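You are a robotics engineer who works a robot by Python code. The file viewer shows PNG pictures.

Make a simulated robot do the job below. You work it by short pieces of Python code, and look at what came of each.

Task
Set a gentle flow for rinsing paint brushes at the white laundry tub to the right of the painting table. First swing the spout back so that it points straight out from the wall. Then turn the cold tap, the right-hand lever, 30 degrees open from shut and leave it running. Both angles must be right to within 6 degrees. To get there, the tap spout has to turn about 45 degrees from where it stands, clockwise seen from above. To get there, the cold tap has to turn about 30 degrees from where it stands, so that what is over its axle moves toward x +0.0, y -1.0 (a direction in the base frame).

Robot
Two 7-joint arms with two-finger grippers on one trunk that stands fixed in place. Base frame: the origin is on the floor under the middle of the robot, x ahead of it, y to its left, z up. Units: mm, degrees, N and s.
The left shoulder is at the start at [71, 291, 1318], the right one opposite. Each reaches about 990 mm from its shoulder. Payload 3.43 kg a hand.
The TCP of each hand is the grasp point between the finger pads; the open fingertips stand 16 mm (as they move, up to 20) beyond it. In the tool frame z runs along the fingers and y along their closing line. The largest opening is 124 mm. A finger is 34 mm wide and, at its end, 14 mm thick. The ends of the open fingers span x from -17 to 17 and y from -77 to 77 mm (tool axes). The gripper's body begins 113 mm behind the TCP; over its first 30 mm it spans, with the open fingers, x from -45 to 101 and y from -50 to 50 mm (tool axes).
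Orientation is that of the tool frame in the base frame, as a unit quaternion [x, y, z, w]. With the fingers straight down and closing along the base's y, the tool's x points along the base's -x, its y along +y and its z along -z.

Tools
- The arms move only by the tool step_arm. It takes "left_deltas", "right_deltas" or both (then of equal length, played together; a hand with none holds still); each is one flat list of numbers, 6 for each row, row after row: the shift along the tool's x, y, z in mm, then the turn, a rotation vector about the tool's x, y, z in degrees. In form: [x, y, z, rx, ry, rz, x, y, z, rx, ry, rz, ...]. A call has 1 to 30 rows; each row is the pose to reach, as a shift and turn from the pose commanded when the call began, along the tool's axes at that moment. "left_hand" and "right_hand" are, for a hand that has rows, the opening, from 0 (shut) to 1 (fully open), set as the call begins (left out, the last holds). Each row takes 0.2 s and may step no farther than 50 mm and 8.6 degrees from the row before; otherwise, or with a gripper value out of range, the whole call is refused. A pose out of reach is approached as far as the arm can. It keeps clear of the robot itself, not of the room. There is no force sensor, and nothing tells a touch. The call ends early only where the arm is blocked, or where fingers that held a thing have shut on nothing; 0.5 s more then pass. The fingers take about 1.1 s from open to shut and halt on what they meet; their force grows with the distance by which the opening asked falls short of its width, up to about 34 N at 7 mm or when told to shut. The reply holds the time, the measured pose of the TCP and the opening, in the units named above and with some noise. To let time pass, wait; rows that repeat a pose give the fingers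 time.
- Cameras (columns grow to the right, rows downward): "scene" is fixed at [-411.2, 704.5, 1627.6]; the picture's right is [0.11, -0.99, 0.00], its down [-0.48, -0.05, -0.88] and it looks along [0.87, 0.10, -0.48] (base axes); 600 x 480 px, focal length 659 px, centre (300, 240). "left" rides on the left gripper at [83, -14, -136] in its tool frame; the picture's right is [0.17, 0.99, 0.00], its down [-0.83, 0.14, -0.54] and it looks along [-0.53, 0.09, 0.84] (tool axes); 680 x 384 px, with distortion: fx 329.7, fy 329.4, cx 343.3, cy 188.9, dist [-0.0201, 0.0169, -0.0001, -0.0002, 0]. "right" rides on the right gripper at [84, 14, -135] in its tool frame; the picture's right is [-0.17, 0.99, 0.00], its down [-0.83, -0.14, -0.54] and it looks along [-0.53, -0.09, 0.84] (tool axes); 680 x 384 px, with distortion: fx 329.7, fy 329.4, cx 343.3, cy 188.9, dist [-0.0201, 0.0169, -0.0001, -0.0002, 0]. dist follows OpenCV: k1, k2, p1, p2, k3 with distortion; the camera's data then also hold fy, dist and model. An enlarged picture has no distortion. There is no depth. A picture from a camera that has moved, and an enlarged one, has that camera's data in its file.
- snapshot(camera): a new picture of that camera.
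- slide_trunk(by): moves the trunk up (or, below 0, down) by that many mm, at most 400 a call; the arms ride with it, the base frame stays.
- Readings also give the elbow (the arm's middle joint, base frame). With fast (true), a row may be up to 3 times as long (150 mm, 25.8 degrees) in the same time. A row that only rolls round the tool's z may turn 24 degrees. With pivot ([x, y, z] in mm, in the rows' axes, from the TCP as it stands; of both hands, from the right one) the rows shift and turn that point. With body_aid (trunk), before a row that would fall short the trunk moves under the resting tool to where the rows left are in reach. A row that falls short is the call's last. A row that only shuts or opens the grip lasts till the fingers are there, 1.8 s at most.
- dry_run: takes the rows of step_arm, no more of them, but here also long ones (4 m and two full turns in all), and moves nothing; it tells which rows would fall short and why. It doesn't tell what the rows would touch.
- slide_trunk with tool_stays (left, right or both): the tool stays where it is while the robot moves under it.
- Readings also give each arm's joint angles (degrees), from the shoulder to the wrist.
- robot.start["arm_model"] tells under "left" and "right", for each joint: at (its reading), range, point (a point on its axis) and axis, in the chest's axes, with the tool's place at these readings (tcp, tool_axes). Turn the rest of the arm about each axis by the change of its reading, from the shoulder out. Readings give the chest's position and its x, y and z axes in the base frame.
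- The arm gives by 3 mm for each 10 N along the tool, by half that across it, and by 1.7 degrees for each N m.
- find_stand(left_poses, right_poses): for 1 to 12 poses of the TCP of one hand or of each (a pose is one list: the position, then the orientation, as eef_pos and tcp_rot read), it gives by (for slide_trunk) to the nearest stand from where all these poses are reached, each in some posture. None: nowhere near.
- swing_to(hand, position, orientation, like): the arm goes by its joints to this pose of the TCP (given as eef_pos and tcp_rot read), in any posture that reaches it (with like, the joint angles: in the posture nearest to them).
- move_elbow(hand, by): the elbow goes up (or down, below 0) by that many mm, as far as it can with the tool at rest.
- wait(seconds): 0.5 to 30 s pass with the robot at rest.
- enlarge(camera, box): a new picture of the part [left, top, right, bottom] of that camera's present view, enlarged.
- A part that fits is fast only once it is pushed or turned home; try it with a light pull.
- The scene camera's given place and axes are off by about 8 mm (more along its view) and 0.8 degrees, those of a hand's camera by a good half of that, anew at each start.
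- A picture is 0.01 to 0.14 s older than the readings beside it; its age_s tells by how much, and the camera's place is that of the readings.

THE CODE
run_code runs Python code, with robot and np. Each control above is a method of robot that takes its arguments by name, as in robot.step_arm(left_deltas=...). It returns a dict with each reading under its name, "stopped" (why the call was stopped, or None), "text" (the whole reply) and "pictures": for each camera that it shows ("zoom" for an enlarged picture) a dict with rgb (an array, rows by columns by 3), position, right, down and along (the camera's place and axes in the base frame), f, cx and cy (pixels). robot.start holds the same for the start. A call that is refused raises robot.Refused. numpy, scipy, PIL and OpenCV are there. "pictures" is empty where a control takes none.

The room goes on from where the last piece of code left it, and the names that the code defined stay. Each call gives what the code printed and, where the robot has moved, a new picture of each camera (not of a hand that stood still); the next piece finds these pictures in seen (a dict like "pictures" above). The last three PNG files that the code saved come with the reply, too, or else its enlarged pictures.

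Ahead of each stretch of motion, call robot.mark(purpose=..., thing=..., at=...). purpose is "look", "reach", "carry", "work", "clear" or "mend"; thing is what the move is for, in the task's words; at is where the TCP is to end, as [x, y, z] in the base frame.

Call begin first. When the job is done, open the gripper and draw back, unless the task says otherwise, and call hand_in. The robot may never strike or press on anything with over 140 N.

Request:
begin()

```text
The code runs in /workdir/runs/start0.
time_s: 0.0
left_eef_pos: [388.9, 587.6, 1254.4]
left_tcp_rot: [0.0, 1.0, 0.0, 0.001]
left_gripper_width: 124.0
left_joint angles: [26.8, 131.0, 3.0, 105.6, -81.0, 40.4, 109.6]
left_elbow: [99.4, 577.8, 1573.7]
right_eef_pos: [431.9, 41.5, 1285.8]
right_tcp_rot: [0.0, 1.0, 0.0, 0.0]
right_gripper_width: 124.0
right_joint angles: [167.1, -3.6, -103.0, 91.2, -71.1, 50.9, -172.5]
right_elbow: [318.2, -236.3, 1611.0]
trunk travel left (down, up): [-472.0, 119.0]
chest position: [53.9, 1.1, 1325.2]
chest axes: [[0.9016, 0.0, -0.4325], [0.0, 1.0, 0.0], [0.4325, 0.0, 0.9016]]
at 0 s; pictures: scene, right, left
```

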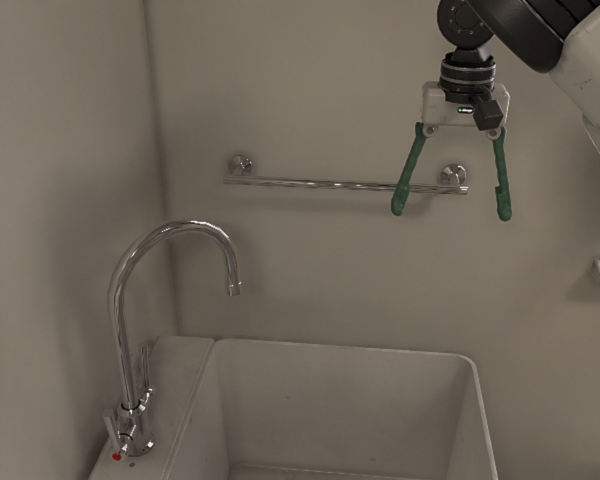

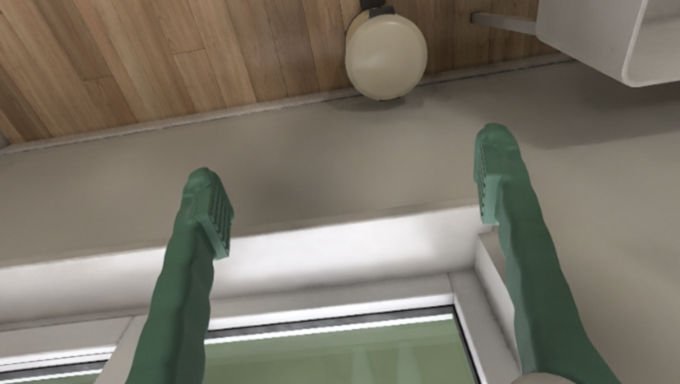

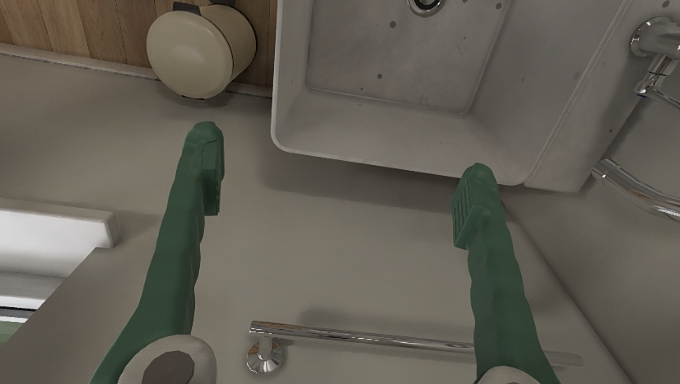

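```python
from PIL import Image
import cv2
S=robot.start
print({k:v for k,v in S.items() if k not in('pictures','text')})
for k,p in S['pictures'].items():
    print(k,{a:b for a,b in p.items() if a!='rgb'})
z1=robot.enlarge(camera='scene',box=[60,200,280,480])['pictures']['zoom']
z2=robot.enlarge(camera='scene',box=[80,335,190,480])['pictures']['zoom']
z3=robot.enlarge(camera='left',box=[500,0,680,230])['pictures']['zoom']
for z in (z1,z2,z3): print(z['rgb'].shape,{a:b for a,b in z.items() if a!='rgb'})
```

```text
{'stopped': None, 'time_s': 0.0, 'left_eef_pos': [388.9, 587.6, 1254.4], 'left_tcp_rot': [0.0, 1.0, 0.0, 0.001], 'left_gripper_width': 124.0, 'left_joint angles': [26.8, 131.0, 3.0, 105.6, -81.0, 40.4, 109.6], 'left_elbow': [99.4, 577.8, 1573.7], 'right_eef_pos': [431.9, 41.5, 1285.8], 'right_tcp_rot': [0.0, 1.0, 0.0, 0.0], 'right_gripper_width': 124.0, 'right_joint angles': [167.1, -3.6, -103.0, 91.2, -71.1, 50.9, -172.5], 'right_elbow': [318.2, -236.3, 1611.0], 'trunk travel left (down, up)': [-472.0, 119.0], 'chest position': [53.9, 1.1, 1325.2], 'chest axes': [[0.9016, 0.0, -0.4325], [0.0, 1.0, 0.0], [0.4325, 0.0, 0.9016]], 'arm_model': {'left': {'at': [26.77, 130.99, 3.01, 105.58, -81.02, 40.41, 109.6], 'range': [[-66.0, 170.0], [-23.0, 147.0], [-147.0, 147.0], [2.0, 144.0], [-84.0, 84.0], [-115.0, 115.0], [-172.0, 172.0]], 'point': [[20.0, 216.0, 0.0], [20.0, 291.0, 0.0], [-14.1, 378.1, 67.6], [-65.6, 580.3, 240.9], [186.0, 538.5, 348.5], [228.2, 587.5, 300.9], [252.0, 587.5, 251.3]], 'axis': [[0.0, -1.0, 0.0], [0.8928, 0.0, 0.4504], [0.2954, -0.7548, -0.5856], [0.3864, 0.655, -0.6494], [0.0499, -0.7179, -0.6944], [-0.8494, 0.3353, -0.4076], [-0.4324, 0.0007, 0.9017]], 'slides': [False, False, False, False, False, False, False], 'tcp': [334.1, 587.3, 79.9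], 'tool_axes': [[-0.9017, -0.0002, -0.4324], [0.0001, 1.0, -0.0007], [0.4324, -0.0007, -0.9017]]}, 'right': {'at': [167.09, -3.59, -103.03, 91.19, -71.08, 50.91, -172.46], 'range': [[-66.0, 170.0], [-23.0, 147.0], [-147.0, 147.0], [2.0, 144.0], [-84.0, 84.0], [-115.0, 115.0], [-172.0, 172.0]], 'point': [[20.0, -216.1, 0.0], [20.0, -291.0, 0.0], [45.7, -283.7, 112.3], [112.4, -235.7, 370.8], [175.1, 33.9, 366.2], [252.7, 42.1, 347.4], [276.6, 42.1, 297.8]], 'axis': [[0.0, -1.0, 0.0], [0.9747, 0.0, -0.2234], [0.223, 0.0626, 0.9728], [-0.9528, 0.2251, 0.2039], [0.2272, 0.0827, 0.9703], [-0.1184, 0.9913, -0.0568], [0.4331, 0.0001, -0.9013]], 'slides': [False, False, False, False, False, False, False], 'tcp': [358.8, 42.1, 126.5], 'tool_axes': [[-0.9013, 0.0, -0.4331], [-0.0001, 1.0, 0.0], [0.4331, 0.0001, -0.9013]]}}}
scene {'position': array([-411.2,  704.5, 1627.6]), 'right': array([ 0.1121, -0.9937,  0.    ]), 'down': array([-0.4807, -0.0542, -0.8752]), 'along': array([ 0.8697,  0.0981, -0.4838]), 'f': 659.4, 'cx': 300.0, 'cy': 240.0, 'age_s': 0.06}
right {'position': array([ 347.7,   55.6, 1419.7]), 'right': array([ 1.654e-01,  9.863e-01, -3.000e-04]), 'down': array([ 0.83  , -0.1389,  0.5403]), 'along': array([ 0.5327, -0.0896, -0.8415]), 'f': 329.7, 'cx': 343.3, 'cy': 188.9, 'fy': 329.4, 'dist': array([-0.0201,  0.0169, -0.0001, -0.0002,  0.    ]), 'model': 'radial', 'age_s': 0.049}
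left {'position': array([ 304.3,  573.4, 1389.7]), 'right': array([-0.1666,  0.986 , -0.0014]), 'down': array([0.8299, 0.141 , 0.5398]), 'along': array([ 0.5325,  0.0887, -0.8418]), 'f': 329.7, 'cx': 343.3, 'cy': 188.9, 'fy': 329.4, 'dist': array([-0.0201,  0.0169, -0.0001, -0.0002,  0.    ]), 'model': 'radial', 'age_s': 0.053}
(480, 600, 3) {'position': array([-411.2,  704.5, 1627.6]), 'right': array([ 0.1121, -0.9937,  0.    ]), 'down': array([-0.4807, -0.0542, -0.8752]), 'along': array([ 0.8697,  0.0981, -0.4838]), 'f': 1130.4, 'cx': 514.3, 'cy': 68.6, 'age_s': 0.06}
(480, 600, 3) {'position': array([-411.2,  704.5, 1627.6]), 'right': array([ 0.1121, -0.9937,  0.    ]), 'down': array([-0.4807, -0.0542, -0.8752]), 'along': array([ 0.8697,  0.0981, -0.4838]), 'f': 2182.8, 'cx': 846.2, 'cy': -314.5, 'age_s': 0.06}
(385, 680, 3) {'position': array([ 304.3,  573.4, 1389.7]), 'right': array([-0.1666,  0.986 , -0.0014]), 'down': array([0.8299, 0.141 , 0.5398]), 'along': array([ 0.5325,  0.0887, -0.8418]), 'f': 548.1, 'cx': 96.6, 'cy': 316.0, 'age_s': 0.053}
at 0 s; pictures: 002_zoom.png, 003_zoom.png, 004_zoom.png
```

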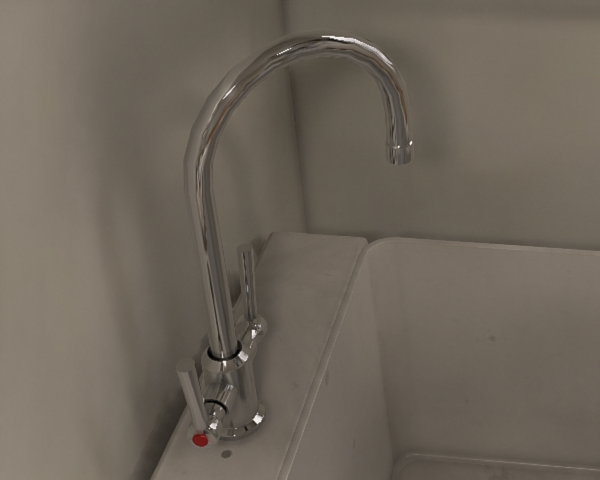

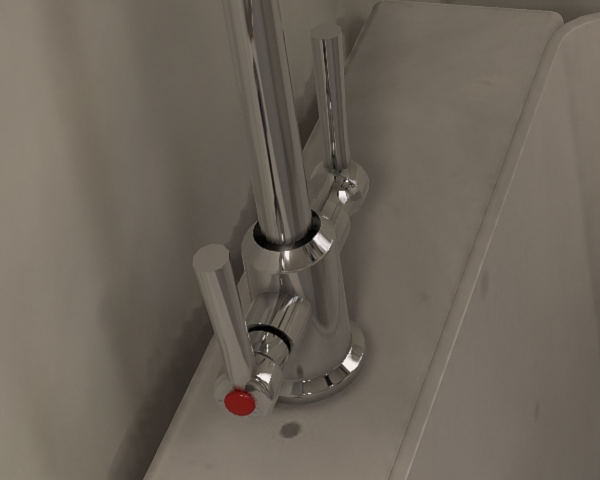

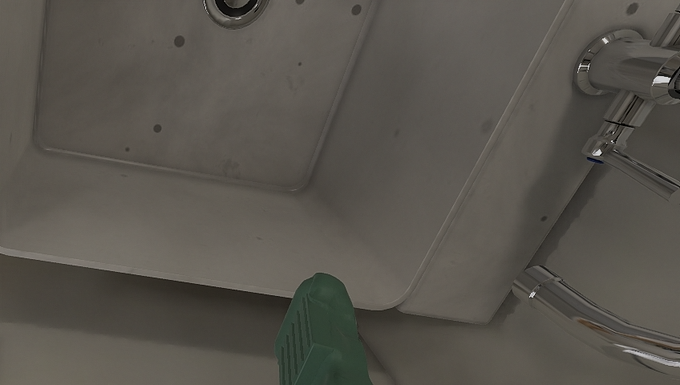

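```python
def ray(p,u,v):
    if 'dist' in p:
        K=np.array([[p['f'],0,p['cx']],[0,p.get('fy',p['f']),p['cy']],[0,0,1]])
        x,y=cv2.undistortPoints(np.array([[[u,v]]],float),K,np.array(p['dist']))[0,0]
    else:
        x=(u-p['cx'])/p['f'];y=(v-p['cy'])/p['f']
    d=np.array(p['along'])+x*np.array(p['right'])+y*np.array(p['down'])
    return np.array(p['position'],float),d/np.linalg.norm(d)
def tri(*rs):
    A=np.zeros((3,3));b=np.zeros(3)
    for o,d in rs:
        M=np.eye(3)-np.outer(d,d);A+=M;b+=M@o
    X=np.linalg.solve(A,b)
    return X.round(1),[round(float(np.linalg.norm(np.cross(X-o,d))),1) for o,d in rs]
def proj(p,X):
    X=np.atleast_2d(X)-p['position']
    x=X@p['right']/(X@p['along']);y=X@p['down']/(X@p['along'])
    if 'dist' in p:
        k1,k2,p1,p2,k3=p['dist'];r2=x*x+y*y;s=1+k1*r2+k2*r2**2
        x,y=x*s+2*p1*x*y+p2*(r2+2*x*x),y*s+p1*(r2+2*y*y)+2*p2*x*y
    return np.c_[p['cx']+p['f']*x,p['cy']+p.get('fy',p['f'])*y]
def onz(r,z):
    o,d=r;return o+d*(z-o[2])/d[2]
def show(p,name,g=1.0,s=1):
    im=np.clip(p['rgb'].astype(float)*g,0,255).astype(np.uint8)
    im=Image.fromarray(im)
    if s!=1: im=im.resize((int(im.width*s),int(im.height*s)),Image.LANCZOS)
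    im.save(name)
z4=robot.enlarge(camera='left',box=[560,10,680,120])['pictures']['zoom']
z5=robot.enlarge(camera='left',box=[500,130,680,230])['pictures']['zoom']
z6=robot.enlarge(camera='scene',box=[140,255,260,365])['pictures']['zoom']
show(z4,'a.png',1.6,1.5);show(z5,'b.png',1.6,1.5);show(z6,'c.png',1.6,1.5)
```

```text
at 0 s; pictures: a.png, b.png, c.png
```

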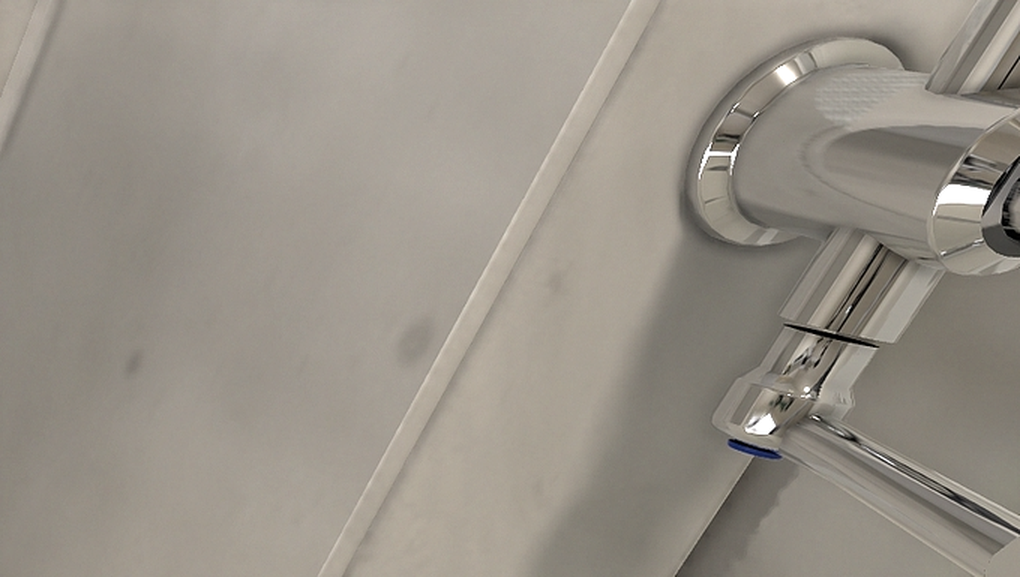

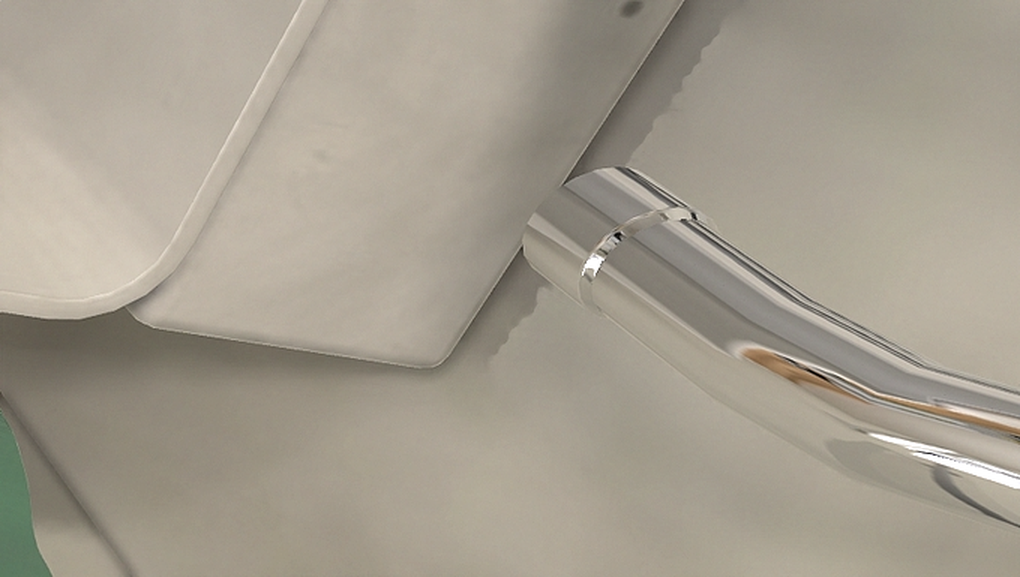

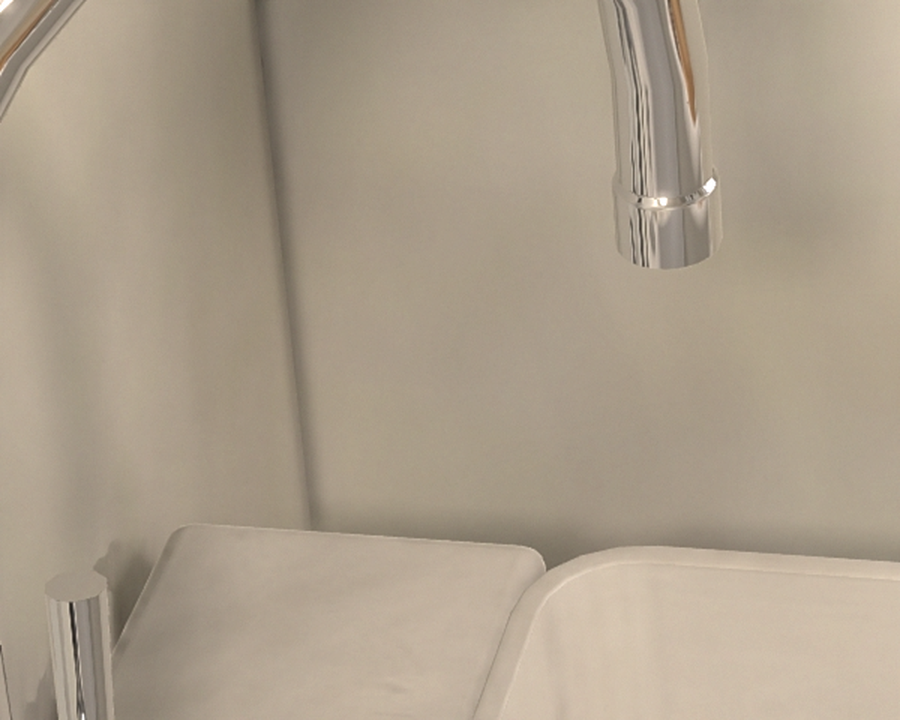

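```python
s=1.5
def T(pa,a,pb,b,sa=1,sb=1): return tri(ray(pa,a[0]/sa,a[1]/sa),ray(pb,b[0]/sb,b[1]/sb))
print('collar',T(z6,(666,187),z5,(650,264),s,s))
print('tip',T(z6,(669,249),z5,(588,217),s,s))
print('deck corner',T(z6,(180,524),z5,(438,367),s,s))
print('deck corner2',T(z6,(538,548),z5,(148,327),s,s))
print('lever top',T(z6,(76,586),z4,(1028,577),s,s))
print('hub',T(z2,(340,187),z4,(785,405),1,s))
print('lever root',T(z2,(338,168),z4,(805,432),1,s))
print('base',T(z2,(310,360),z4,(795,143),1,s))
print('body top',T(z2,(287,229),z4,(1033,208),1,s))
P0=S['pictures']
print('tub corner',T(P0['scene'],(472,358),P0['left'],(275,148)))
for uv in [(573,0),(480,160),(413,280)]: print(onz(ray(z3,*uv),895))
for uv in [(365,252),(282,478)]: print(onz(ray(z1,*uv),895))
for uv in [(277,0),(271,135)]: print(onz(ray(P0['left'],*uv),895))
for uv in [(477,368),(498,478)]: print(onz(ray(P0['scene'],*uv),895))
```

```text
collar (array([ 437.9,  905.1, 1070.7]), [0.5, 0.5])
tip (array([ 437.6,  904.9, 1052.8]), [1.0, 1.0])
deck corner (array([ 583.1, 1092.2,  845.2]), [1.2, 1.2])
deck corner2 (array([584.5, 984.3, 844.9]), [0.9, 0.9])
lever top (array([ 379.9, 1041.6,  986.3]), [0.9, 0.9])
hub (array([ 363.1, 1037.5,  902.9]), [1.5, 1.5])
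lever root (array([ 367.7, 1039.4,  911.2]), [1.0, 1.0])
base (array([ 301.1, 1038.3,  852.3]), [0.8, 0.8])
body top (array([ 305.3, 1040.8,  929.4]), [1.2, 1.2])
tub corner (array([582.8, 494.5, 844.4]), [1.1, 1.1])
[265.39442615 943.88944164 895.        ]
[393.54519375 939.94189336 895.        ]
[519.41612378 938.83429858 895.        ]
[498.29790334 962.69298306 895.        ]
[204.10806391 963.11237012 895.        ]
[342.0270933  491.10209315 895.        ]
[534.70465818 493.13241031 895.        ]
[492.6326457  503.71747834 895.        ]
[257.42830344 503.09981509 895.        ]
at 0 s; pictures: none, as the robot has not moved
```

```python
for uv in [(573,0),(480,160),(413,280)]: print(onz(ray(z3,*uv),845).round(1))
for uv in [(365,252),(282,478)]: print(onz(ray(z1,*uv),845).round(1))
for uv in [(277,0),(271,135)]: print(onz(ray(P0['left'],*uv),845).round(1))
for uv in [(477,368),(498,478)]: print(onz(ray(P0['scene'],*uv),845).round(1))
for uv in [(374,6),(143,478)]: print('back',onz(ray(z2,*uv),845).round(1))
def onplane(r,p,n):
    o,d=r;n=np.array(n,float);return o+d*((np.array(p)-o)@n)/(d@n)
AX=np.array([304.,1040.,0])
for uv in [(224,345),(212,270),(200,190),(203,140),(228,93),(270,58),(320,45),(365,56),(392,90),(399,130),(400,157)]:
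    X=onplane(ray(z1,*uv),AX,[1,1,0]);print(X.round(0),np.hypot(*(X-AX)[:2]).round(0))
for n,uv in dict(red=(240,402),hottop=(211,256),coldtop=(326,32),hotroot=(241,378)).items():
    print(n,onplane(ray(z2,*uv),AX,[0,1,0]).round(1))
print('blue',onplane(ray(z4,755/s,448/s),AX,[0,1,0]).round(1))
print('ring',onplane(ray(z4,832/s,335/s),AX,[0,1,0]).round(1))
# wall corner & towel bar
print('bar mount',T(P0['scene'],(454,177),P0['left'],(265,357)))
print('bar end',T(P0['scene'],(468,191),P0['left'],(250,326)),T(P0['scene'],(223,179),P0['left'],(583,360)))
for uv in [(143,0),(179,333)]: print('corner',onplane(ray(P0['scene'],*uv),[0,1100,0],[0,1,0]).round(0))
for uv in [(505,213),(638,384)]: print('corner',onplane(ray(P0['left'],*uv),[0,1100,0],[0,1,0]).round(0))
```

```text
[261.5 981.3 845. ]
[402.6 977.  845. ]
[541.2 975.8 845. ]
[560.4 980.3 845. ]
[246.1 980.8 845. ]
[345.8 482.8 845. ]
[558. 485. 845.]
[554.3 490.  845. ]
[303.1 489.4 845. ]
back [ 579.2 1094.5  845. ]
back [ 232.3 1093.6  845. ]
[ 304. 1040.  938.] 1.0
[ 304. 1040. 1021.] 0.0
[ 304. 1040. 1102.] 0.0
[ 311. 1033. 1146.] 9.0
[ 329. 1015. 1180.] 35.0
[ 356.  988. 1198.] 74.0
[ 389.  955. 1195.] 120.0
[ 418.  926. 1171.] 161.0
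[ 435.  909. 1128.] 186.0
[ 439.  905. 1085.] 191.0
[ 438.  906. 1056.] 190.0
red [ 229.9 1040.   901.5]
hottop [ 228.5 1040.   986.9]
coldtop [ 377.1 1040.   987.3]
hotroot [ 234.7 1040.   910.8]
blue [ 375.6 1040.   897.8]
ring [ 343.5 1040.   898.4]
bar mount (array([ 786.4,  539.1, 1117.9]), [1.8, 1.8])
bar end (array([ 694.9,  521.6, 1131. ]), [4.0, 4.0]) (array([ 684.2,  970.9, 1137.6]), [0.2, 0.2])
corner [ 725. 1100. 1443.]
corner [ 722. 1100.  747.]
corner [ 765. 1100.  667.]
corner [ 741. 1100. 1129.]
at 0 s; pictures: none, as the robot has not moved
```

```python
from scipy.spatial.transform import Rotation as R, Slerp
def ori(head,pitch,roll=0):
    h,p=np.radians([head,pitch])
    z=np.array([np.cos(h)*np.cos(p),np.sin(h)*np.cos(p),-np.sin(p)])
    y=np.array([np.sin(h),-np.cos(h),0]);x=np.cross(y,z)
    return R.from_matrix(np.c_[x,y,z])*R.from_euler('z',roll,degrees=True)
def pose(p,r): return list(map(float,p))+list(map(float,r.as_quat()))
def rows(p0,r0,ps):
    out=[]
    for p,r in ps:
        out+=list(r0.inv().apply(np.array(p)-p0))+list((r0.inv()*r).as_rotvec(degrees=True))
    return [float(v) for v in out]
cp=np.array(S['left_eef_pos']);cr=R.from_quat(S['left_tcp_rot'])
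def about(p,r,c,rv):
    Q=R.from_rotvec(rv,degrees=True);return np.array(c)+Q.apply(np.array(p)-c),Q*r
g1=(np.array([438,905,1075.]),ori(110,22));g2=about(*g1,AX,[0,0,-45])
HUB=np.array([370,1040,900.])
for hd,pt in [(105,25),(110,25),(105,15),(100,15)]:
    l1=(np.array([376,1040,968.]),ori(hd,pt));l2=about(*l1,HUB,[30,0,0])
    print(hd,pt,robot.find_stand(left_poses=[pose(*a) for a in (g1,g2,l1,l2)])['text'])
    pre=(g1[0]-90*g1[1].apply([0,0,1]),g1[1])
    print(robot.dry_run(left_deltas=rows(cp,cr,[pre,g1,g2,(np.array([400,830,1040.]),ori(90,22)),l1,l2]))['text'])
```

```text
105 25 by: -300.0
left hand would fall short: row 6 (row 6: joint 1 at its end (1 is at the shoulder); short by 33.0 mm and 31.0 degrees; another posture of the arm reaches the last pose; with body_aid the robot looks for a place from which the rows are in reach)
110 25 by: -300.0
left hand would fall short: row 5, 6 (row 5: joint 1 at its end (1 is at the shoulder); short by 14.0 mm and 1.0 degrees; another posture of the arm reaches the last pose; with body_aid the robot looks for a place from which the rows are in reach)
105 15 by: -300.0
left hand would fall short: row 5, 6 (row 5: joint 1 at its end (1 is at the shoulder); short by 27.0 mm and 2.0 degrees; another posture of the arm reaches the last pose; with body_aid the robot looks for a place from which the rows are in reach)
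100 15 by: -300.0
left hand would fall short: row 5, 6 (row 5: joint 1 at its end (1 is at the shoulder); short by 12.0 mm and 1.0 degrees; another posture of the arm reaches the last pose; with body_aid the robot looks for a place from which the rows are in reach)
at 0 s; pictures: scene
```

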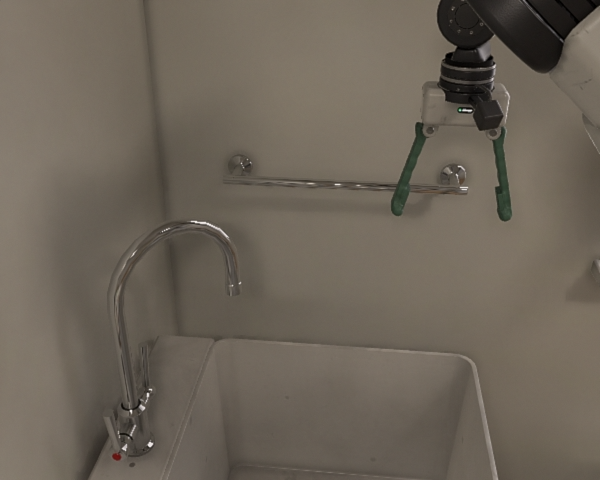

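```python
print('spout',robot.find_stand(left_poses=[pose(*a) for a in (g1,g2)])['text'])
for hd in (90,100,105,110):
  for pt in (15,25,35,45):
    l1=(np.array([376,1040,968.]),ori(hd,pt));l2=about(*l1,HUB,[30,0,0])
    print(hd,pt,robot.find_stand(left_poses=[pose(*l1)])['text'],robot.find_stand(left_poses=[pose(*l2)])['text'],robot.find_stand(left_poses=[pose(*a) for a in (g1,g2,l1,l2)])['text'])
print('bin',T(P0['right'],(386,57),P0['left'],(190,54)))
print('sill',T(P0['scene'],(596,262),P0['left'],(110,247)))
```

```text
spout by: -100.0
90 15 by: -200.0 by: -200.0 by: -200.0
90 25 by: -200.0 by: -200.0 by: -200.0
90 35 by: -200.0 by: -100.0 by: -200.0
90 45 by: -200.0 by: -100.0 by: -100.0
100 15 by: -300.0 by: -300.0 by: -300.0
100 25 by: -300.0 by: -200.0 by: -300.0
100 35 by: -200.0 by: -200.0 by: -200.0
100 45 by: -200.0 by: -200.0 by: -200.0
105 15 by: -300.0 by: -300.0 by: -300.0
105 25 by: -300.0 by: -300.0 by: -300.0
105 35 by: -300.0 by: -200.0 by: -200.0
105 45 by: -200.0 by: -200.0 by: -200.0
110 15 by: -300.0 by: -300.0 by: -300.0
110 25 by: -300.0 by: -300.0 by: -300.0
110 35 by: -300.0 by: -300.0 by: -300.0
110 45 by: -200.0 by: -200.0 by: -200.0
bin (array([570. , 151.1, 345.6]), [1.7, 1.7])
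sill (array([741.4, 254.9, 977.5]), [5.4, 5.4])
at 0 s; pictures: scene
```

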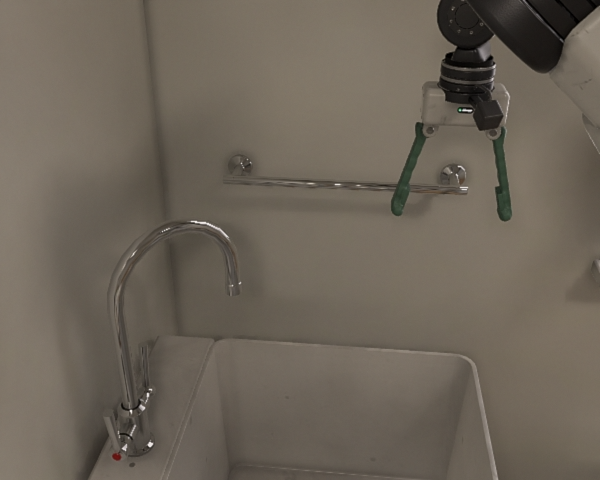

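```python
robot.mark(purpose='reach',thing='tap spout',at=[438,905,1075])
r=robot.slide_trunk(by=-250);print(r['text'])
cp=np.array(r['left_eef_pos']);cr=R.from_quat(r['left_tcp_rot'])
g1=(np.array([438,905,1075.]),ori(108,20));g2=about(*g1,AX,[0,0,-45])
pre=(g1[0]-80*g1[1].apply([0,0,1]),g1[1])
for hd,pt in [(105,25),(105,30),(105,35),(102,30)]:
    l1=(np.array([376,1040,968.]),ori(hd,pt));l2=about(*l1,HUB,[30,0,0])
    print(hd,pt,robot.dry_run(left_deltas=rows(cp,cr,[pre,g1,g2,(np.array([400,830,1040.]),ori(90,22)),l1,l2]))['text'])
```

```text
time_s: 3.7
left_eef_pos: [388.6, 587.4, 1005.5]
left_tcp_rot: [-0.001, 1.0, -0.001, 0.003]
left_gripper_width: 124.0
left_joint angles: [52.1, 129.0, -3.3, 113.2, -83.8, 39.3, 109.8]
left_elbow: [96.8, 591.0, 1312.1]
right_eef_pos: [445.0, 43.0, 1015.6]
right_tcp_rot: [0.0, 1.0, 0.001, -0.027]
right_gripper_width: 124.0
right_joint angles: [169.8, -2.2, -89.3, 95.0, -83.7, 43.2, -170.0]
right_elbow: [413.0, -242.9, 1319.8]
trunk travel left (down, up): [-222.0, 369.0]
chest position: [104.9, 0.5, 1084.5]
chest axes: [[0.7733, 0.0, -0.634], [0.0, 1.0, -0.0001], [0.634, 0.0001, 0.7733]]
the right hand was carried 13.0 mm aside
105 25 left hand would fall short: row 1, 2, 3 (row 1: joint 2, 5 at its end (1 is at the shoulder); short by 189.0 mm and 67.0 degrees; another posture of the arm reaches the last pose; with body_aid the robot looks for a place from which the rows are in reach)
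105 30 left hand would fall short: row 1, 2, 3 (row 1: joint 2, 5 at its end (1 is at the shoulder); short by 189.0 mm and 67.0 degrees; another posture of the arm reaches the last pose; with body_aid the robot looks for a place from which the rows are in reach)
105 35 left hand would fall short: row 1, 2, 3 (row 1: joint 2, 5 at its end (1 is at the shoulder); short by 189.0 mm and 67.0 degrees; another posture of the arm reaches the last pose; with body_aid the robot looks for a place from which the rows are in reach)
102 30 left hand would fall short: row 1, 2, 3 (row 1: joint 2, 5 at its end (1 is at the shoulder); short by 189.0 mm and 67.0 degrees; another posture of the arm reaches the last pose; with body_aid the robot looks for a place from which the rows are in reach)
at 4 s; pictures: scene, right, left
```

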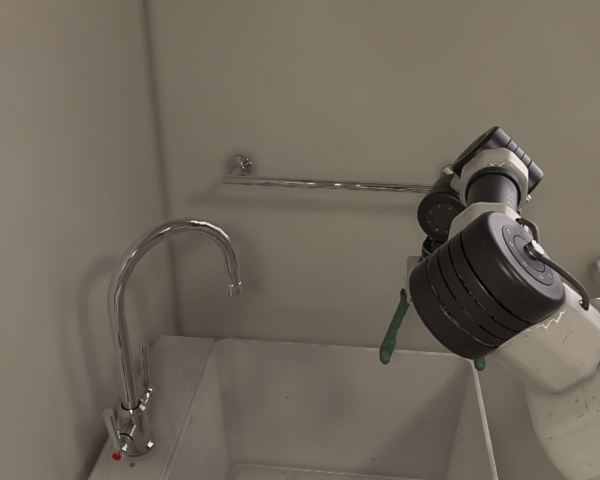

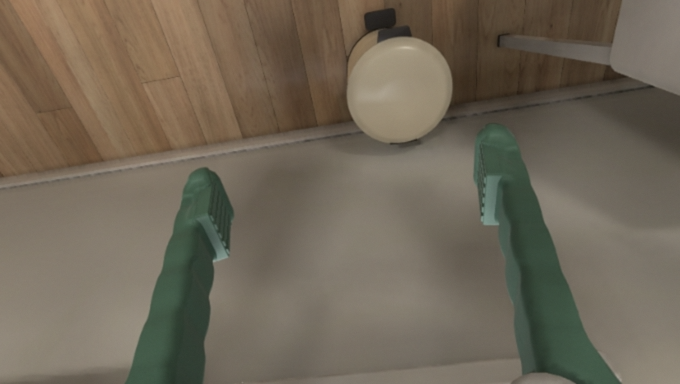

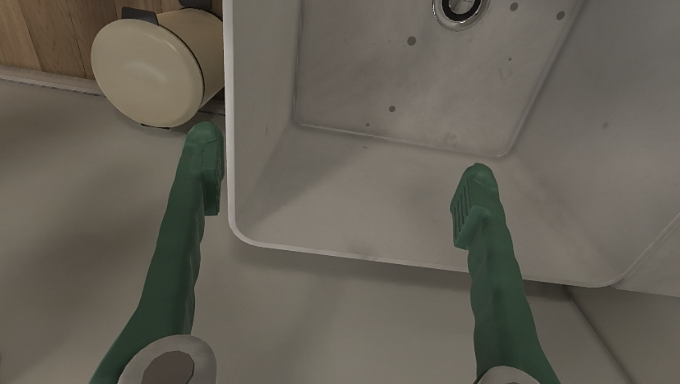

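```python
from scipy.optimize import least_squares
M=S['arm_model']['left'];LIM=np.array(M['range'])
def setchest(r):
    global CP,CA
    CP=np.array(r['chest position']);CA=np.array(r['chest axes']).T
setchest(r)
def fk(q,pts=False):
    Rm=np.eye(3);t=np.zeros(3);P=[]
    for i in range(7):
        a=np.array(M['axis'][i]);a=a/np.linalg.norm(a);p=np.array(M['point'][i])
        P.append(CP+CA@(Rm@p+t))
        Q=R.from_rotvec(a*np.radians(q[i]-M['at'][i])).as_matrix()
        t=Rm@(p-Q@p)+t;Rm=Rm@Q
    X=CP+CA@(Rm@np.array(M['tcp'])+t);O=R.from_matrix(CA@Rm@np.array(M['tool_axes']).T)
    return (X,O,np.array(P)) if pts else (X,O)
q0=np.array(r['left_joint angles']);X,O,P=fk(q0,True);print(X,O.as_quat(),P.round())
def ik(p,o,qs,qref=None,w=0.01):
    qref=qs if qref is None else qref
    def f(q):
        X,O=fk(q);return np.r_[X-p,4*(o.inv()*O).as_rotvec(degrees=True),w*(q-qref)]
    s=least_squares(f,np.clip(qs,LIM[:,0]+3.1,LIM[:,1]-3.1),bounds=(LIM[:,0]+3,LIM[:,1]-3),max_nfev=60)
    return s.x,np.linalg.norm(s.fun[:6])
rng=np.random.default_rng(0)
l1=(np.array([376,1040,968.]),ori(105,30));l2=about(*l1,HUB,[30,0,0])
for n,g in dict(pre=pre,g2=g2,l1=l1,l2=l2).items():
    print(n)
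    for k in range(8):
        qs=q0 if k==0 else rng.uniform(LIM[:,0],LIM[:,1])
        q,e=ik(*g,qs)
        if e<2: print(q.round(),fk(q,True)[2][[3,5]].round().tolist())
```

```text
[ 388.92606403  587.60418939 1005.0245803 ] [ 1.85157189e-04  9.99997739e-01 -4.79776818e-04  2.06353167e-03] [[ 120.  216. 1072.]
 [ 120.  292. 1072.]
 [ 104.  381. 1143.]
 [  99.  592. 1314.]
 [ 370.  540. 1312.]
 [ 388.  588. 1250.]
 [ 388.  588. 1195.]]
pre
[157.  -8. 104.  98.  -2.  25.  70.] [[465.0, 269.0, 1245.0], [532.0, 614.0, 1186.0]]
g2
[ 94. 144. -59. 129. -42. -35. -34.] [[-110.0, 540.0, 1257.0], [199.0, 645.0, 1159.0]]
[134. 126. -58. 128. -81. -40. -41.] [[-87.0, 617.0, 1071.0], [199.0, 645.0, 1159.0]]
[ 94. 144. -59. 129. -42. -35. -34.] [[-110.0, 540.0, 1257.0], [199.0, 645.0, 1159.0]]
[ 94. 144. -59. 129. -42. -35. -34.] [[-110.0, 540.0, 1257.0], [199.0, 645.0, 1159.0]]
[166.  21.  70. 128.  80. -40.  -8.] [[395.0, 456.0, 1287.0], [199.0, 645.0, 1159.0]]
l1
[  0. 137. -39.  71. -42.   3.  26.] [[308.0, 569.0, 1264.0], [431.0, 835.0, 1090.0]]
[101.  41.  40.  62.  73. -31. 129.] [[377.0, 558.0, 962.0], [431.0, 835.0, 1090.0]]
[  43.   69.   32.   75.   -2.  -92. -117.] [[154.0, 657.0, 953.0], [431.0, 835.0, 1090.0]]
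l2
[-20. 140. -31.  81. -62. -24.  61.] [[380.0, 549.0, 1194.0], [431.0, 767.0, 962.0]]
[156.  35. 144.  82. -57. -19.  66.] [[402.0, 530.0, 1186.0], [431.0, 767.0, 962.0]]
[141.  23. 125.  85. -36.  -6.  83.] [[461.0, 465.0, 1125.0], [431.0, 767.0, 962.0]]
[101.  15.  78.  87.  19.  -1. 126.] [[443.0, 419.0, 902.0], [431.0, 767.0, 962.0]]
[ 79.  24.  52.  84.  48. -12. 149.] [[350.0, 474.0, 821.0], [431.0, 767.0, 962.0]]
[-17. 137. -27.  80. -66. -28.  58.] [[364.0, 564.0, 1198.0], [431.0, 767.0, 962.0]]
[124.  15. 105.  87. -13.   0. 102.] [[481.0, 422.0, 1030.0], [431.0, 767.0, 962.0]]
at 4 s; pictures: none, as the robot has not moved
```

```python
MID=LIM.mean(1)
def best(p,o,seeds):
    out=[]
    for qs in seeds:
        q,e=ik(p,o,np.array(qs,float),w=0.02)
        if e<2 and q[1]>90: out.append(q)
    return out
seeds=[[0,137,-39,71,-42,3,26],[30,135,-10,90,20,-40,-40],[0,130,-10,90,-70,-40,60],[60,135,-40,110,-20,-30,-30]]
for hd,pt in [(108,20),(100,20),(100,30),(90,30),(105,40),(100,50)]:
    g1=(np.array([438,905,1080.]),ori(hd,pt));g2=about(*g1,AX,[0,0,-45])
    pre=(g1[0]-80*g1[1].apply([0,0,1]),g1[1])
    print(hd,pt)
    for n,g in dict(pre=pre,g1=g1,g2=g2).items():
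        print('  ',n,[q.round().astype(int).tolist() for q in best(*g,seeds)])
```

```text
108 20
   pre []
   g1 [[8, 144, -14, 82, -79, -8, 28], [9, 142, -12, 81, -81, -10, 27], [8, 144, -14, 82, -79, -8, 28]]
   g2 [[94, 144, -58, 129, -43, -34, -33], [94, 144, -58, 129, -43, -34, -34], [94, 144, -58, 129, -43, -34, -33], [94, 144, -58, 129, -43, -34, -34]]
100 20
   pre []
   g1 [[16, 144, -19, 91, -72, -14, 27], [17, 139, -13, 90, -78, -18, 24], [16, 144, -19, 91, -72, -14, 27]]
   g2 [[108, 144, -62, 127, -39, -27, -50], [108, 144, -62, 127, -39, -27, -50], [108, 144, -62, 127, -39, -27, -50], [108, 144, -62, 127, -39, -27, -50]]
100 30
   pre []
   g1 [[19, 144, -20, 87, -68, -3, 19], [19, 144, -20, 87, -68, -3, 19], [22, 138, -12, 85, -77, -10, 15], [19, 144, -20, 87, -68, -3, 19]]
   g2 [[98, 144, -54, 122, -47, -15, -43], [98, 144, -55, 122, -47, -15, -43], [98, 144, -54, 122, -47, -15, -43], [98, 144, -55, 122, -47, -15, -43]]
90 30
   pre [[34, 144, -13, 102, -75, -9, 16], [34, 144, -13, 102, -75, -9, 16], [35, 142, -11, 101, -78, -11, 15], [34, 144, -13, 102, -75, -9, 16]]
   g1 [[28, 144, -25, 95, -59, -9, 13], [28, 144, -25, 95, -59, -9, 13], [31, 139, -20, 94, -66, -13, 10], [28, 144, -25, 95, -60, -9, 13]]
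   g2 [[107, 144, -58, 118, -44, -6, -57], [107, 144, -58, 118, -44, -6, -57], [107, 144, -58, 118, -44, -6, -57], [107, 144, -58, 118, -44, -6, -57]]
105 40
   pre []
   g1 [[17, 144, -20, 76, -69, 12, 14], [17, 144, -20, 76, -69, 12, 14], [19, 136, -7, 72, -80, 2, 8], [17, 144, -20, 76, -69, 12, 14]]
   g2 [[86, 144, -47, 116, -53, -4, -34], [86, 144, -47, 116, -53, -4, -34], [86, 144, -47, 116, -53, -4, -34], [86, 144, -47, 116, -53, -4, -34]]
100 50
   pre [[24, 144, -10, 69, -80, 19, -2], [24, 144, -10, 69, -80, 19, -2], [24, 144, -9, 69, -81, 18, -2], [24, 144, -10, 69, -80, 19, -2]]
   g1 [[20, 144, -24, 72, -62, 23, 6], [20, 144, -24, 72, -62, 23, 6], [23, 135, -9, 67, -77, 11, -3], [20, 144, -24, 72, -63, 23, 6]]
   g2 [[80, 144, -46, 107, -54, 11, -41], [80, 144, -46, 107, -54, 11, -41], [80, 144, -46, 107, -54, 11, -41], [80, 144, -46, 107, -54, 11, -41]]
at 4 s; pictures: none, as the robot has not moved
```

```python
def ease(n):
    t=np.arange(1,n+1)/n;return 0.5*t+0.5*(3*t*t-2*t**3)
def chk(p0,r0,ps):
    a=[(p0,r0)]+list(ps)
    return max(np.linalg.norm(a[i+1][0]-a[i][0]) for i in range(len(ps))),max(np.degrees((a[i][1].inv()*a[i+1][1]).magnitude()) for i in range(len(ps)))
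g1=(np.array([438,905,1092.]),ori(88,25));g2=(np.array([304,850,1092.]),ori(76,25))
pre=(g1[0]-70*g1[1].apply([0,0,1]),g1[1])
q1,e=ik(*pre,np.array([34,140,-13,102,-75,-9,16.]));print(q1,e)
print(ik(*g2,q1), fk(ik(*g2,q1)[0],True)[2].round())
path=[fk(q0+(q1-q0)*t) for t in ease(18)];path[-1]=pre
print(np.array([p for p,_ in path]).round(),chk(cp,cr,path))
l1=(np.array([376,1040,968.]),ori(104,30));l2=about(*l1,HUB,[30,0,0])
print(robot.dry_run(left_deltas=rows(cp,cr,path+[g1,g2,(np.array([295,805,1100.]),ori(78,25)),(np.array([390,815,1080.]),ori(86,27)),(np.array([400,950,1020.]),ori(98,30)),l1,l2]))['text'])
```

```text
[ 35.03103667 143.09468668 -14.49576991 105.3377913  -75.54485118
 -16.39576251  17.47889275] 0.0003787697486469555
(array([ 73.12084709, 144.        , -42.91789063, 125.86951152,
       -60.16419476, -28.74440034,  -4.8668903 ]), np.float64(0.004112450522788857)) [[ 120.  216. 1072.]
 [ 120.  292. 1072.]
 [  68.  359. 1149.]
 [ -26.  535. 1333.]
 [ 236.  589. 1260.]
 [ 250.  634. 1195.]
 [ 262.  683. 1172.]]
[[ 391.  597. 1004.]
 [ 393.  609. 1003.]
 [ 396.  624. 1003.]
 [ 399.  640. 1004.]
 [ 401.  657. 1006.]
 [ 404.  676. 1009.]
 [ 407.  695. 1013.]
 [ 409.  715. 1019.]
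 [ 412.  734. 1027.]
 [ 415.  752. 1036.]
 [ 417.  769. 1047.]
 [ 420.  785. 1058.]
 [ 423.  799. 1070.]
 [ 426.  811. 1082.]
 [ 429.  822. 1093.]
 [ 431.  830. 1104.]
 [ 434.  837. 1114.]
 [ 436.  842. 1122.]] (np.float64(20.733883854143926), np.float64(7.860259757294193))
every row is in reach
at 4 s; pictures: scene
```

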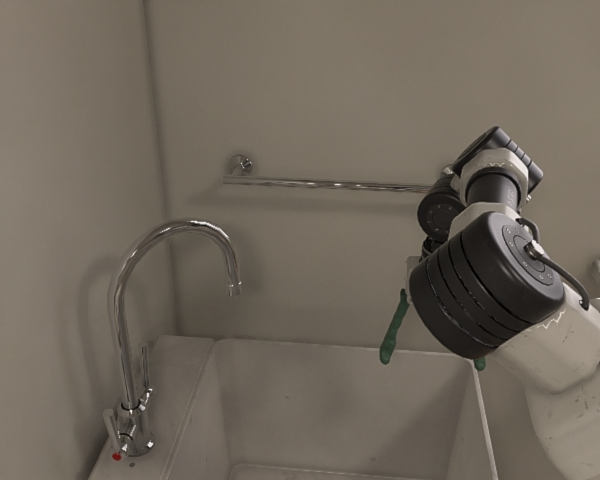

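```python
def go(ps,hand=None):
    global cp,cr,r
    kw={} if hand is None else dict(left_hand=hand/124)
    r=robot.step_arm(left_deltas=rows(cp,cr,ps),**kw)
    cp,cr=np.array(ps[-1][0],float),ps[-1][1]
    setchest(r)
    print({k:r[k] for k in ('stopped','time_s','left_eef_pos','left_tcp_rot','left_gripper_width','left_joint angles','left_elbow','chest position')})
    print('err',(np.array(r['left_eef_pos'])-cp).round(1),(R.from_quat(r['left_tcp_rot'])*cr.inv()).as_rotvec(degrees=True).round(2))
    return r
robot.mark(purpose='reach',thing='tap spout',at=[438,905,1092])
go(path,56);print(r['text'])
```

```text
{'stopped': None, 'time_s': 7.6, 'left_eef_pos': [439.5, 840.6, 1119.9], 'left_tcp_rot': [0.608, 0.586, 0.383, -0.375], 'left_gripper_width': 56.5, 'left_joint angles': [33.3, 145.1, -16.0, 104.7, -72.8, -14.8, 17.8], 'left_elbow': [183.4, 517.5, 1376.3], 'chest position': [105.3, 0.3, 1084.8]}
err [ 3.7 -1.  -1.7] [-0.17  0.41  0.15]
time_s: 7.6
left_eef_pos: [439.5, 840.6, 1119.9]
left_tcp_rot: [0.608, 0.586, 0.383, -0.375]
left_gripper_width: 56.5
left_joint angles: [33.3, 145.1, -16.0, 104.7, -72.8, -14.8, 17.8]
left_elbow: [183.4, 517.5, 1376.3]
right_eef_pos: [445.9, 42.3, 1013.6]
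right_tcp_rot: [0.0, 1.0, 0.001, -0.028]
right_gripper_width: 124.0
right_joint angles: [169.7, -2.2, -89.4, 95.0, -83.7, 43.1, -170.0]
right_elbow: [413.0, -242.9, 1319.8]
left joints allow a turn about the tool's z of: [190.0, -150.0]
trunk travel left (down, up): [-222.0, 369.0]
chest position: [105.3, 0.3, 1084.8]
chest axes: [[0.7732, 0.0001, -0.6341], [0.0, 1.0, 0.0001], [0.6341, -0.0001, 0.7732]]
at 8 s; pictures: scene, left
```

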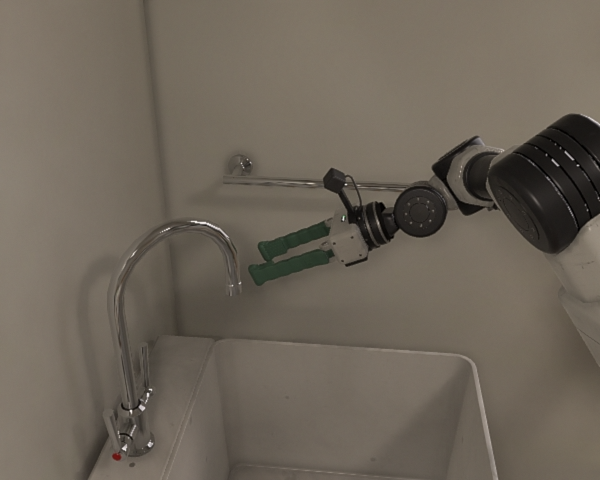

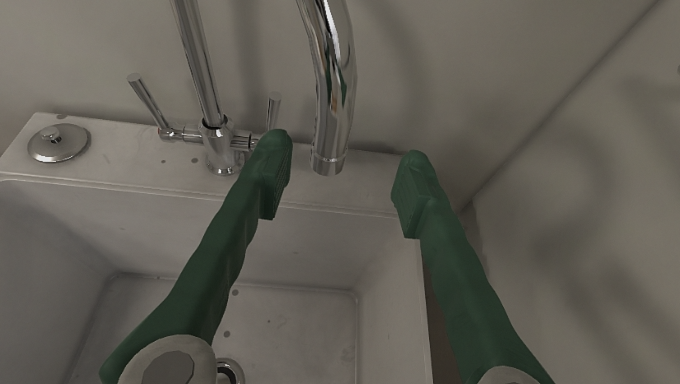

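```python
P1=dict(seen)
z7=robot.enlarge(camera='left',box=[110,55,370,195])['pictures']['zoom']
def overlay(p,pts,name,g=1.5,s=1.5):
    im=cv2.resize(np.clip(p['rgb'].astype(float)*g,0,255).astype(np.uint8),None,fx=s,fy=s,interpolation=cv2.INTER_CUBIC)
    if len(pts):
      for u,v in proj(p,np.array(pts,float))*s:
        cv2.drawMarker(im,(int(round(u)),int(round(v))),(255,0,255),cv2.MARKER_CROSS,9,1);print(round(u),round(v))
    Image.fromarray(im).save(name)
K=[[437.9,905.1,1070.7],[304,1040,929],[304,1040,850],[378,1041,987],[228.5,1040,987],[230,1040,901],[304,1040,1000]]
overlay(z7,K,'a.png')
```

```text
876 388
432 285
468 432
661 177
115 106
218 315
387 107
at 8 s; pictures: a.png
```

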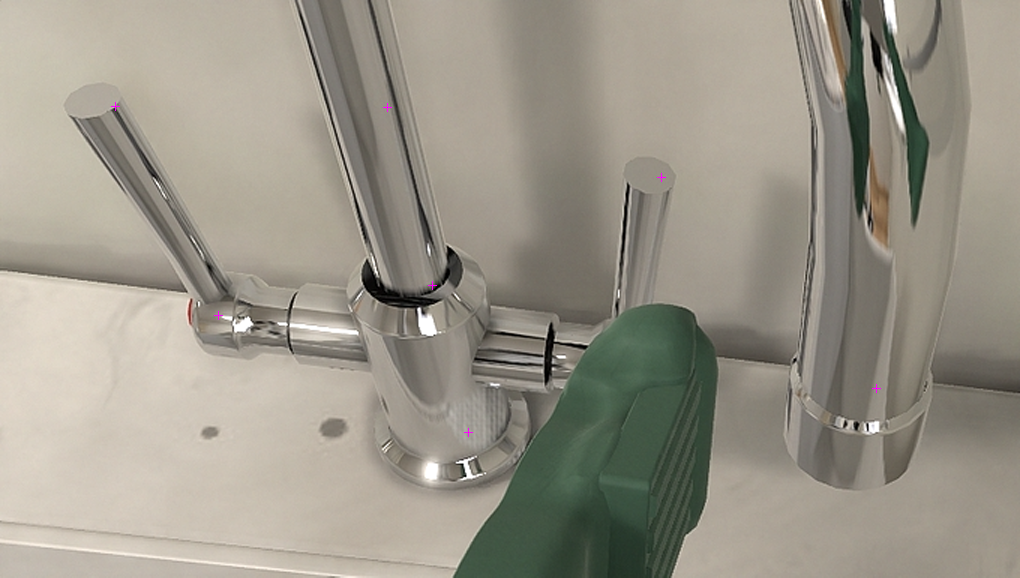

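```python
z8=robot.enlarge(camera='left',box=[220,115,470,255])['pictures']['zoom']
z9=robot.enlarge(camera='scene',box=[210,215,320,305])['pictures']['zoom']
r1=r
tp=np.array(r['left_eef_pos']);tr=R.from_quat(r['left_tcp_rot'])
F=[tp+tr.apply(v) for v in ([0,0,0],[0,28.2,0],[0,-28.2,0],[0,35,19],[0,-35,19])]
overlay(z8,F,'a.png');overlay(z9,F,'b.png',2.2)
```

```text
496 315
726 347
258 282
755 273
227 197
519 348
545 276
492 424
466 289
395 473
at 8 s; pictures: a.png, b.png
```

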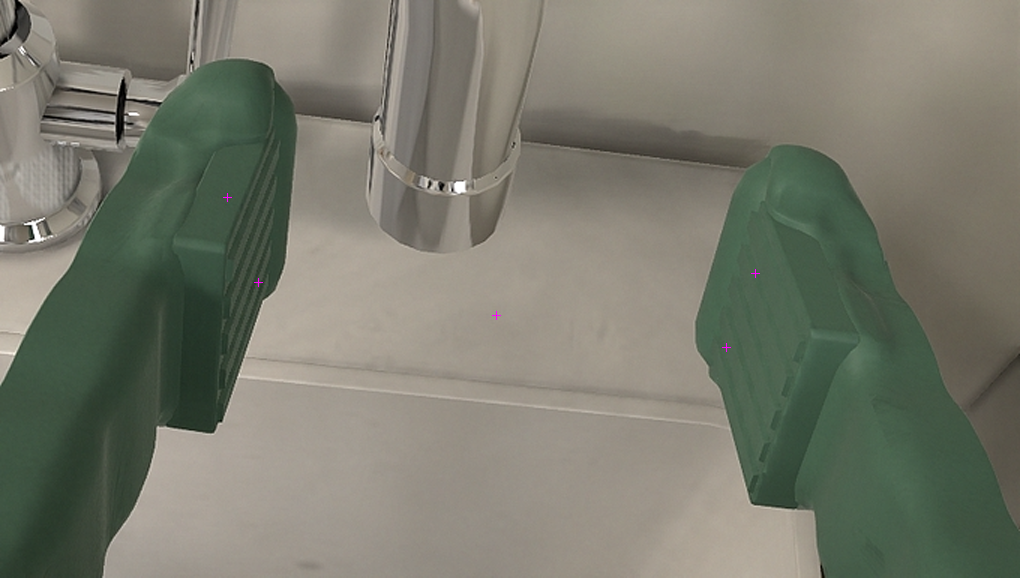

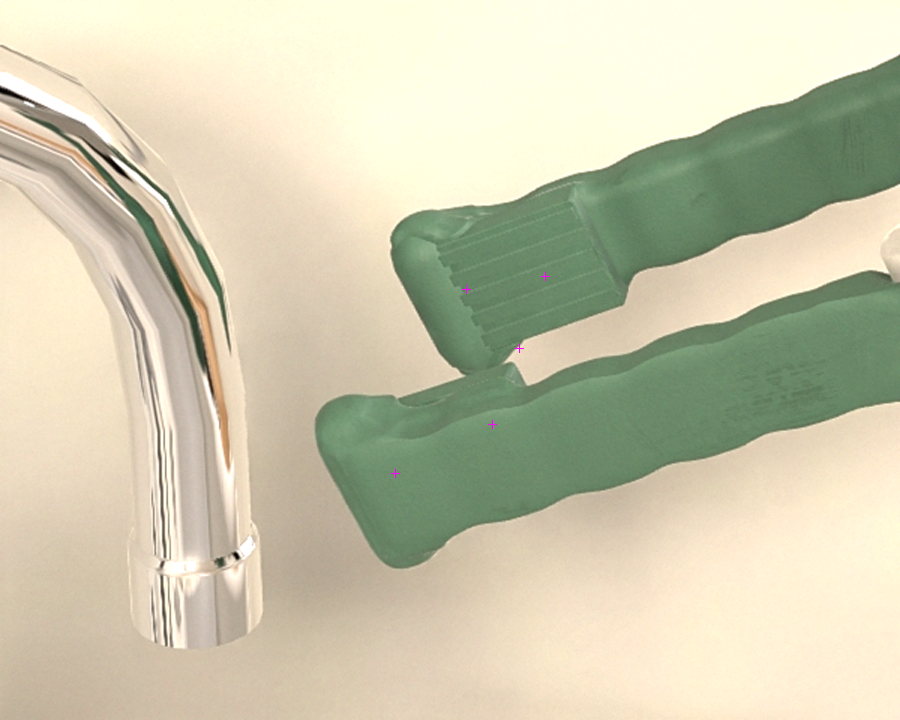

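```python
OBS=[]
def ob(n,p,uv,sc=1.5,sig=2.0): OBS.append((n,p,np.array(uv)/sc,sig))
ob('collar',z6,(666,187));ob('collar',z5,(650,264));ob('collar',z7,(861,383))
ob('btop',z2,(287,229),1);ob('btop',z4,(1033,208),sig=8);ob('btop',z7,(412,274))
ob('base',z2,(310,360),1,4);ob('base',z4,(795,143),sig=4);ob('base',z7,(453,432),sig=4)
ob('ctop',z6,(76,586));ob('ctop',z7,(650,175));ob('ctop',z4,(1028,577),sig=8)
ob('htop',z2,(211,256),1);ob('htop',z7,(93,101))
ob('red',z2,(240,402),1);ob('red',z7,(190,311))
ob('ring',z4,(832,335));ob('ring',z7,(556,352))
ob('dc',z6,(180,524),sig=4);ob('dc',z5,(438,367),sig=4)
ob('dc2',z6,(538,548),sig=4);ob('dc2',z5,(148,327),sig=4)
ob('spot',z2,(291,430),1);ob('spot',z7,(332,428));ob('spot',z3,(632,9),1,1)
ob('s1',z3,(179,41),1,1);ob('s1',P1['left'],(226.5,334),1,1)
ob('s2',z3,(157,128),1,1);ob('s2',P1['left'],(235,292),1,1)
FO=[((1,1,0),z8,(811,333)),((1,1,0),z9,(570,197)),((1,-1,0),z8,(224,243)),((1,-1,0),z9,(512,364)),((-1,1,0),z8,(752,502)),((-1,1,0),z9,(622,304)),((-1,-1,0),z8,(215,431)),((1,1,1),z8,(765,205)),((1,1,1),z9,(436,243)),((1,-1,1),z8,(271,139)),((-1,1,1),z9,(488,350))]
def isscene(p): return p['position'][0]<-400
def cor(p,c):
    c=c[:6] if isscene(p) else c[6:12]
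    A=np.c_[p['right'],p['down'],p['along']];B=A@R.from_rotvec(c[3:],degrees=True).as_matrix()
    return dict(p,position=p['position']+A@c[:3],right=B[:,0],down=B[:,1],along=B[:,2])
def BA():
    names=sorted({o[0] for o in OBS})
    X0=[tri(*[ray(o[1],*o[2]) for o in OBS if o[0]==n])[0] for n in names]
    def f(x):
        c=x[:12];a,zr,zf,yr,yf=x[12:17];X=dict(zip(names,x[17:].reshape(-1,3)))
        e=[c/np.array([5,5,9,.5,.5,.5,3,3,4,.3,.3,.3])]
        for n,p,uv,sg in OBS: e.append((proj(cor(p,c),X[n])[0]-uv)/sg)
        for (i,j,k),p,uv in FO: e.append((proj(cor(p,c),tp+tr.apply([i*a,j*(yf if k else yr),zf if k else zr]))[0]-np.array(uv)/1.5)/3)
        for y,uv in ((35,(418,315)),(-35,(343,497))): e.append((proj(cor(z9,c),tp+tr.apply([0,y,19.5]))[0]-np.array(uv)/1.5)/7)
        e.append([((yr+yf)/2-28.2)/1.0]);e.append((X['btop']-X['base'])[:2]/0.5)
        return np.concatenate(e)
    s_=least_squares(f,np.r_[np.zeros(12),12,-14,14,28,28,np.ravel(X0)])
    print('cost',s_.cost,len(s_.fun),s_.x[:17].round(2))
    X=dict(zip(names,s_.x[17:].reshape(-1,3)))
    for n in names: print(n,X[n].round(1))
    return s_.x[:12],X
C,XP=BA()
d=XP['collar']-XP['btop'];print(np.hypot(*d[:2]),np.degrees(np.arctan2(d[0],-d[1])))
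```

```text
cost 6044.663892300452 99 [  20.24  -33.08 -165.84   -2.     -0.71    4.94  -11.61    3.91   56.65
    3.61    4.99    2.41    7.92   -4.09   19.57   21.89   22.  ]
base [ 312.1 1126.2  797.8]
btop [ 314.4 1125.7  874.9]
collar [ 446.6  927.6 1047.7]
ctop [ 401.8 1108.9  945.4]
dc [ 578.6 1147.7  818.7]
dc2 [ 572.2 1024.9  818.1]
htop [ 240.2 1124.8  932.8]
red [ 238.3 1136.2  829.9]
ring [ 336.2 1314.6  669.2]
s1 [  283.6  1298.2 -1586.6]
s2 [ 5.98470936e+07  1.84674271e+08 -7.13900042e+08]
spot [ 253.2 1129.9  788.2]
238.15979112825255 33.71552876690875
at 8 s; pictures: none, as the robot has not moved
```

```python
for n in sorted({o[0] for o in OBS}): print(n,tri(*[ray(o[1],*o[2]) for o in OBS if o[0]==n]))
OBS=[o for o in OBS if o[0] not in('s1','s2')]
C,XP=BA()
d=XP['collar']-XP['btop'];print(np.hypot(*d[:2]),np.degrees(np.arctan2(d[0],-d[1])))
```

```text
base (array([ 300.3, 1037.5,  853.2]), [1.1, 0.8, 0.8])
btop (array([ 302. , 1038.3,  933.6]), [1.5, 3.7, 2.9])
collar (array([ 436.1,  904.4, 1072. ]), [0.6, 1.5, 1.2])
ctop (array([ 377.2, 1039.5,  988.6]), [0.9, 2.0, 2.7])
dc (array([ 583.1, 1092.2,  845.2]), [1.2, 1.2])
dc2 (array([584.5, 984.3, 844.9]), [0.9, 0.9])
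htop (array([ 224.8, 1037.8,  990.3]), [0.4, 0.4])
red (array([ 224.4, 1036.5,  907. ]), [0.8, 0.8])
ring (array([ 342.4, 1035.5,  905.7]), [1.8, 1.8])
s1 (array([348.5, 739.3, 797.3]), [76.8, 76.8])
s2 (array([ 385.1,  696.6, 1137.8]), [88.4, 88.4])
spot (array([ 258.8, 1032.3,  852.6]), [1.4, 1.3, 2.2])
cost 17.669220912279613 91 [  3.    -0.05   4.06   0.14   0.24  -0.04  -1.23   2.68  -1.67   0.08
   0.06  -0.28  12.03 -18.33   9.52  30.94  30.25]
base [ 300.7 1029.3  860.8]
btop [ 300.9 1029.4  940.8]
collar [ 433.9  896.5 1078.8]
ctop [ 375.1 1029.7  994.6]
dc [ 575.  1079.1  858.5]
dc2 [576.5 973.3 858.2]
htop [ 226.9 1029.3  994.1]
red [ 226.7 1028.1  911.9]
ring [ 341.7 1031.2  908.3]
spot [ 259.5 1023.7  859.9]
187.9956017320703 45.044057801588195
at 8 s; pictures: none, as the robot has not moved
```

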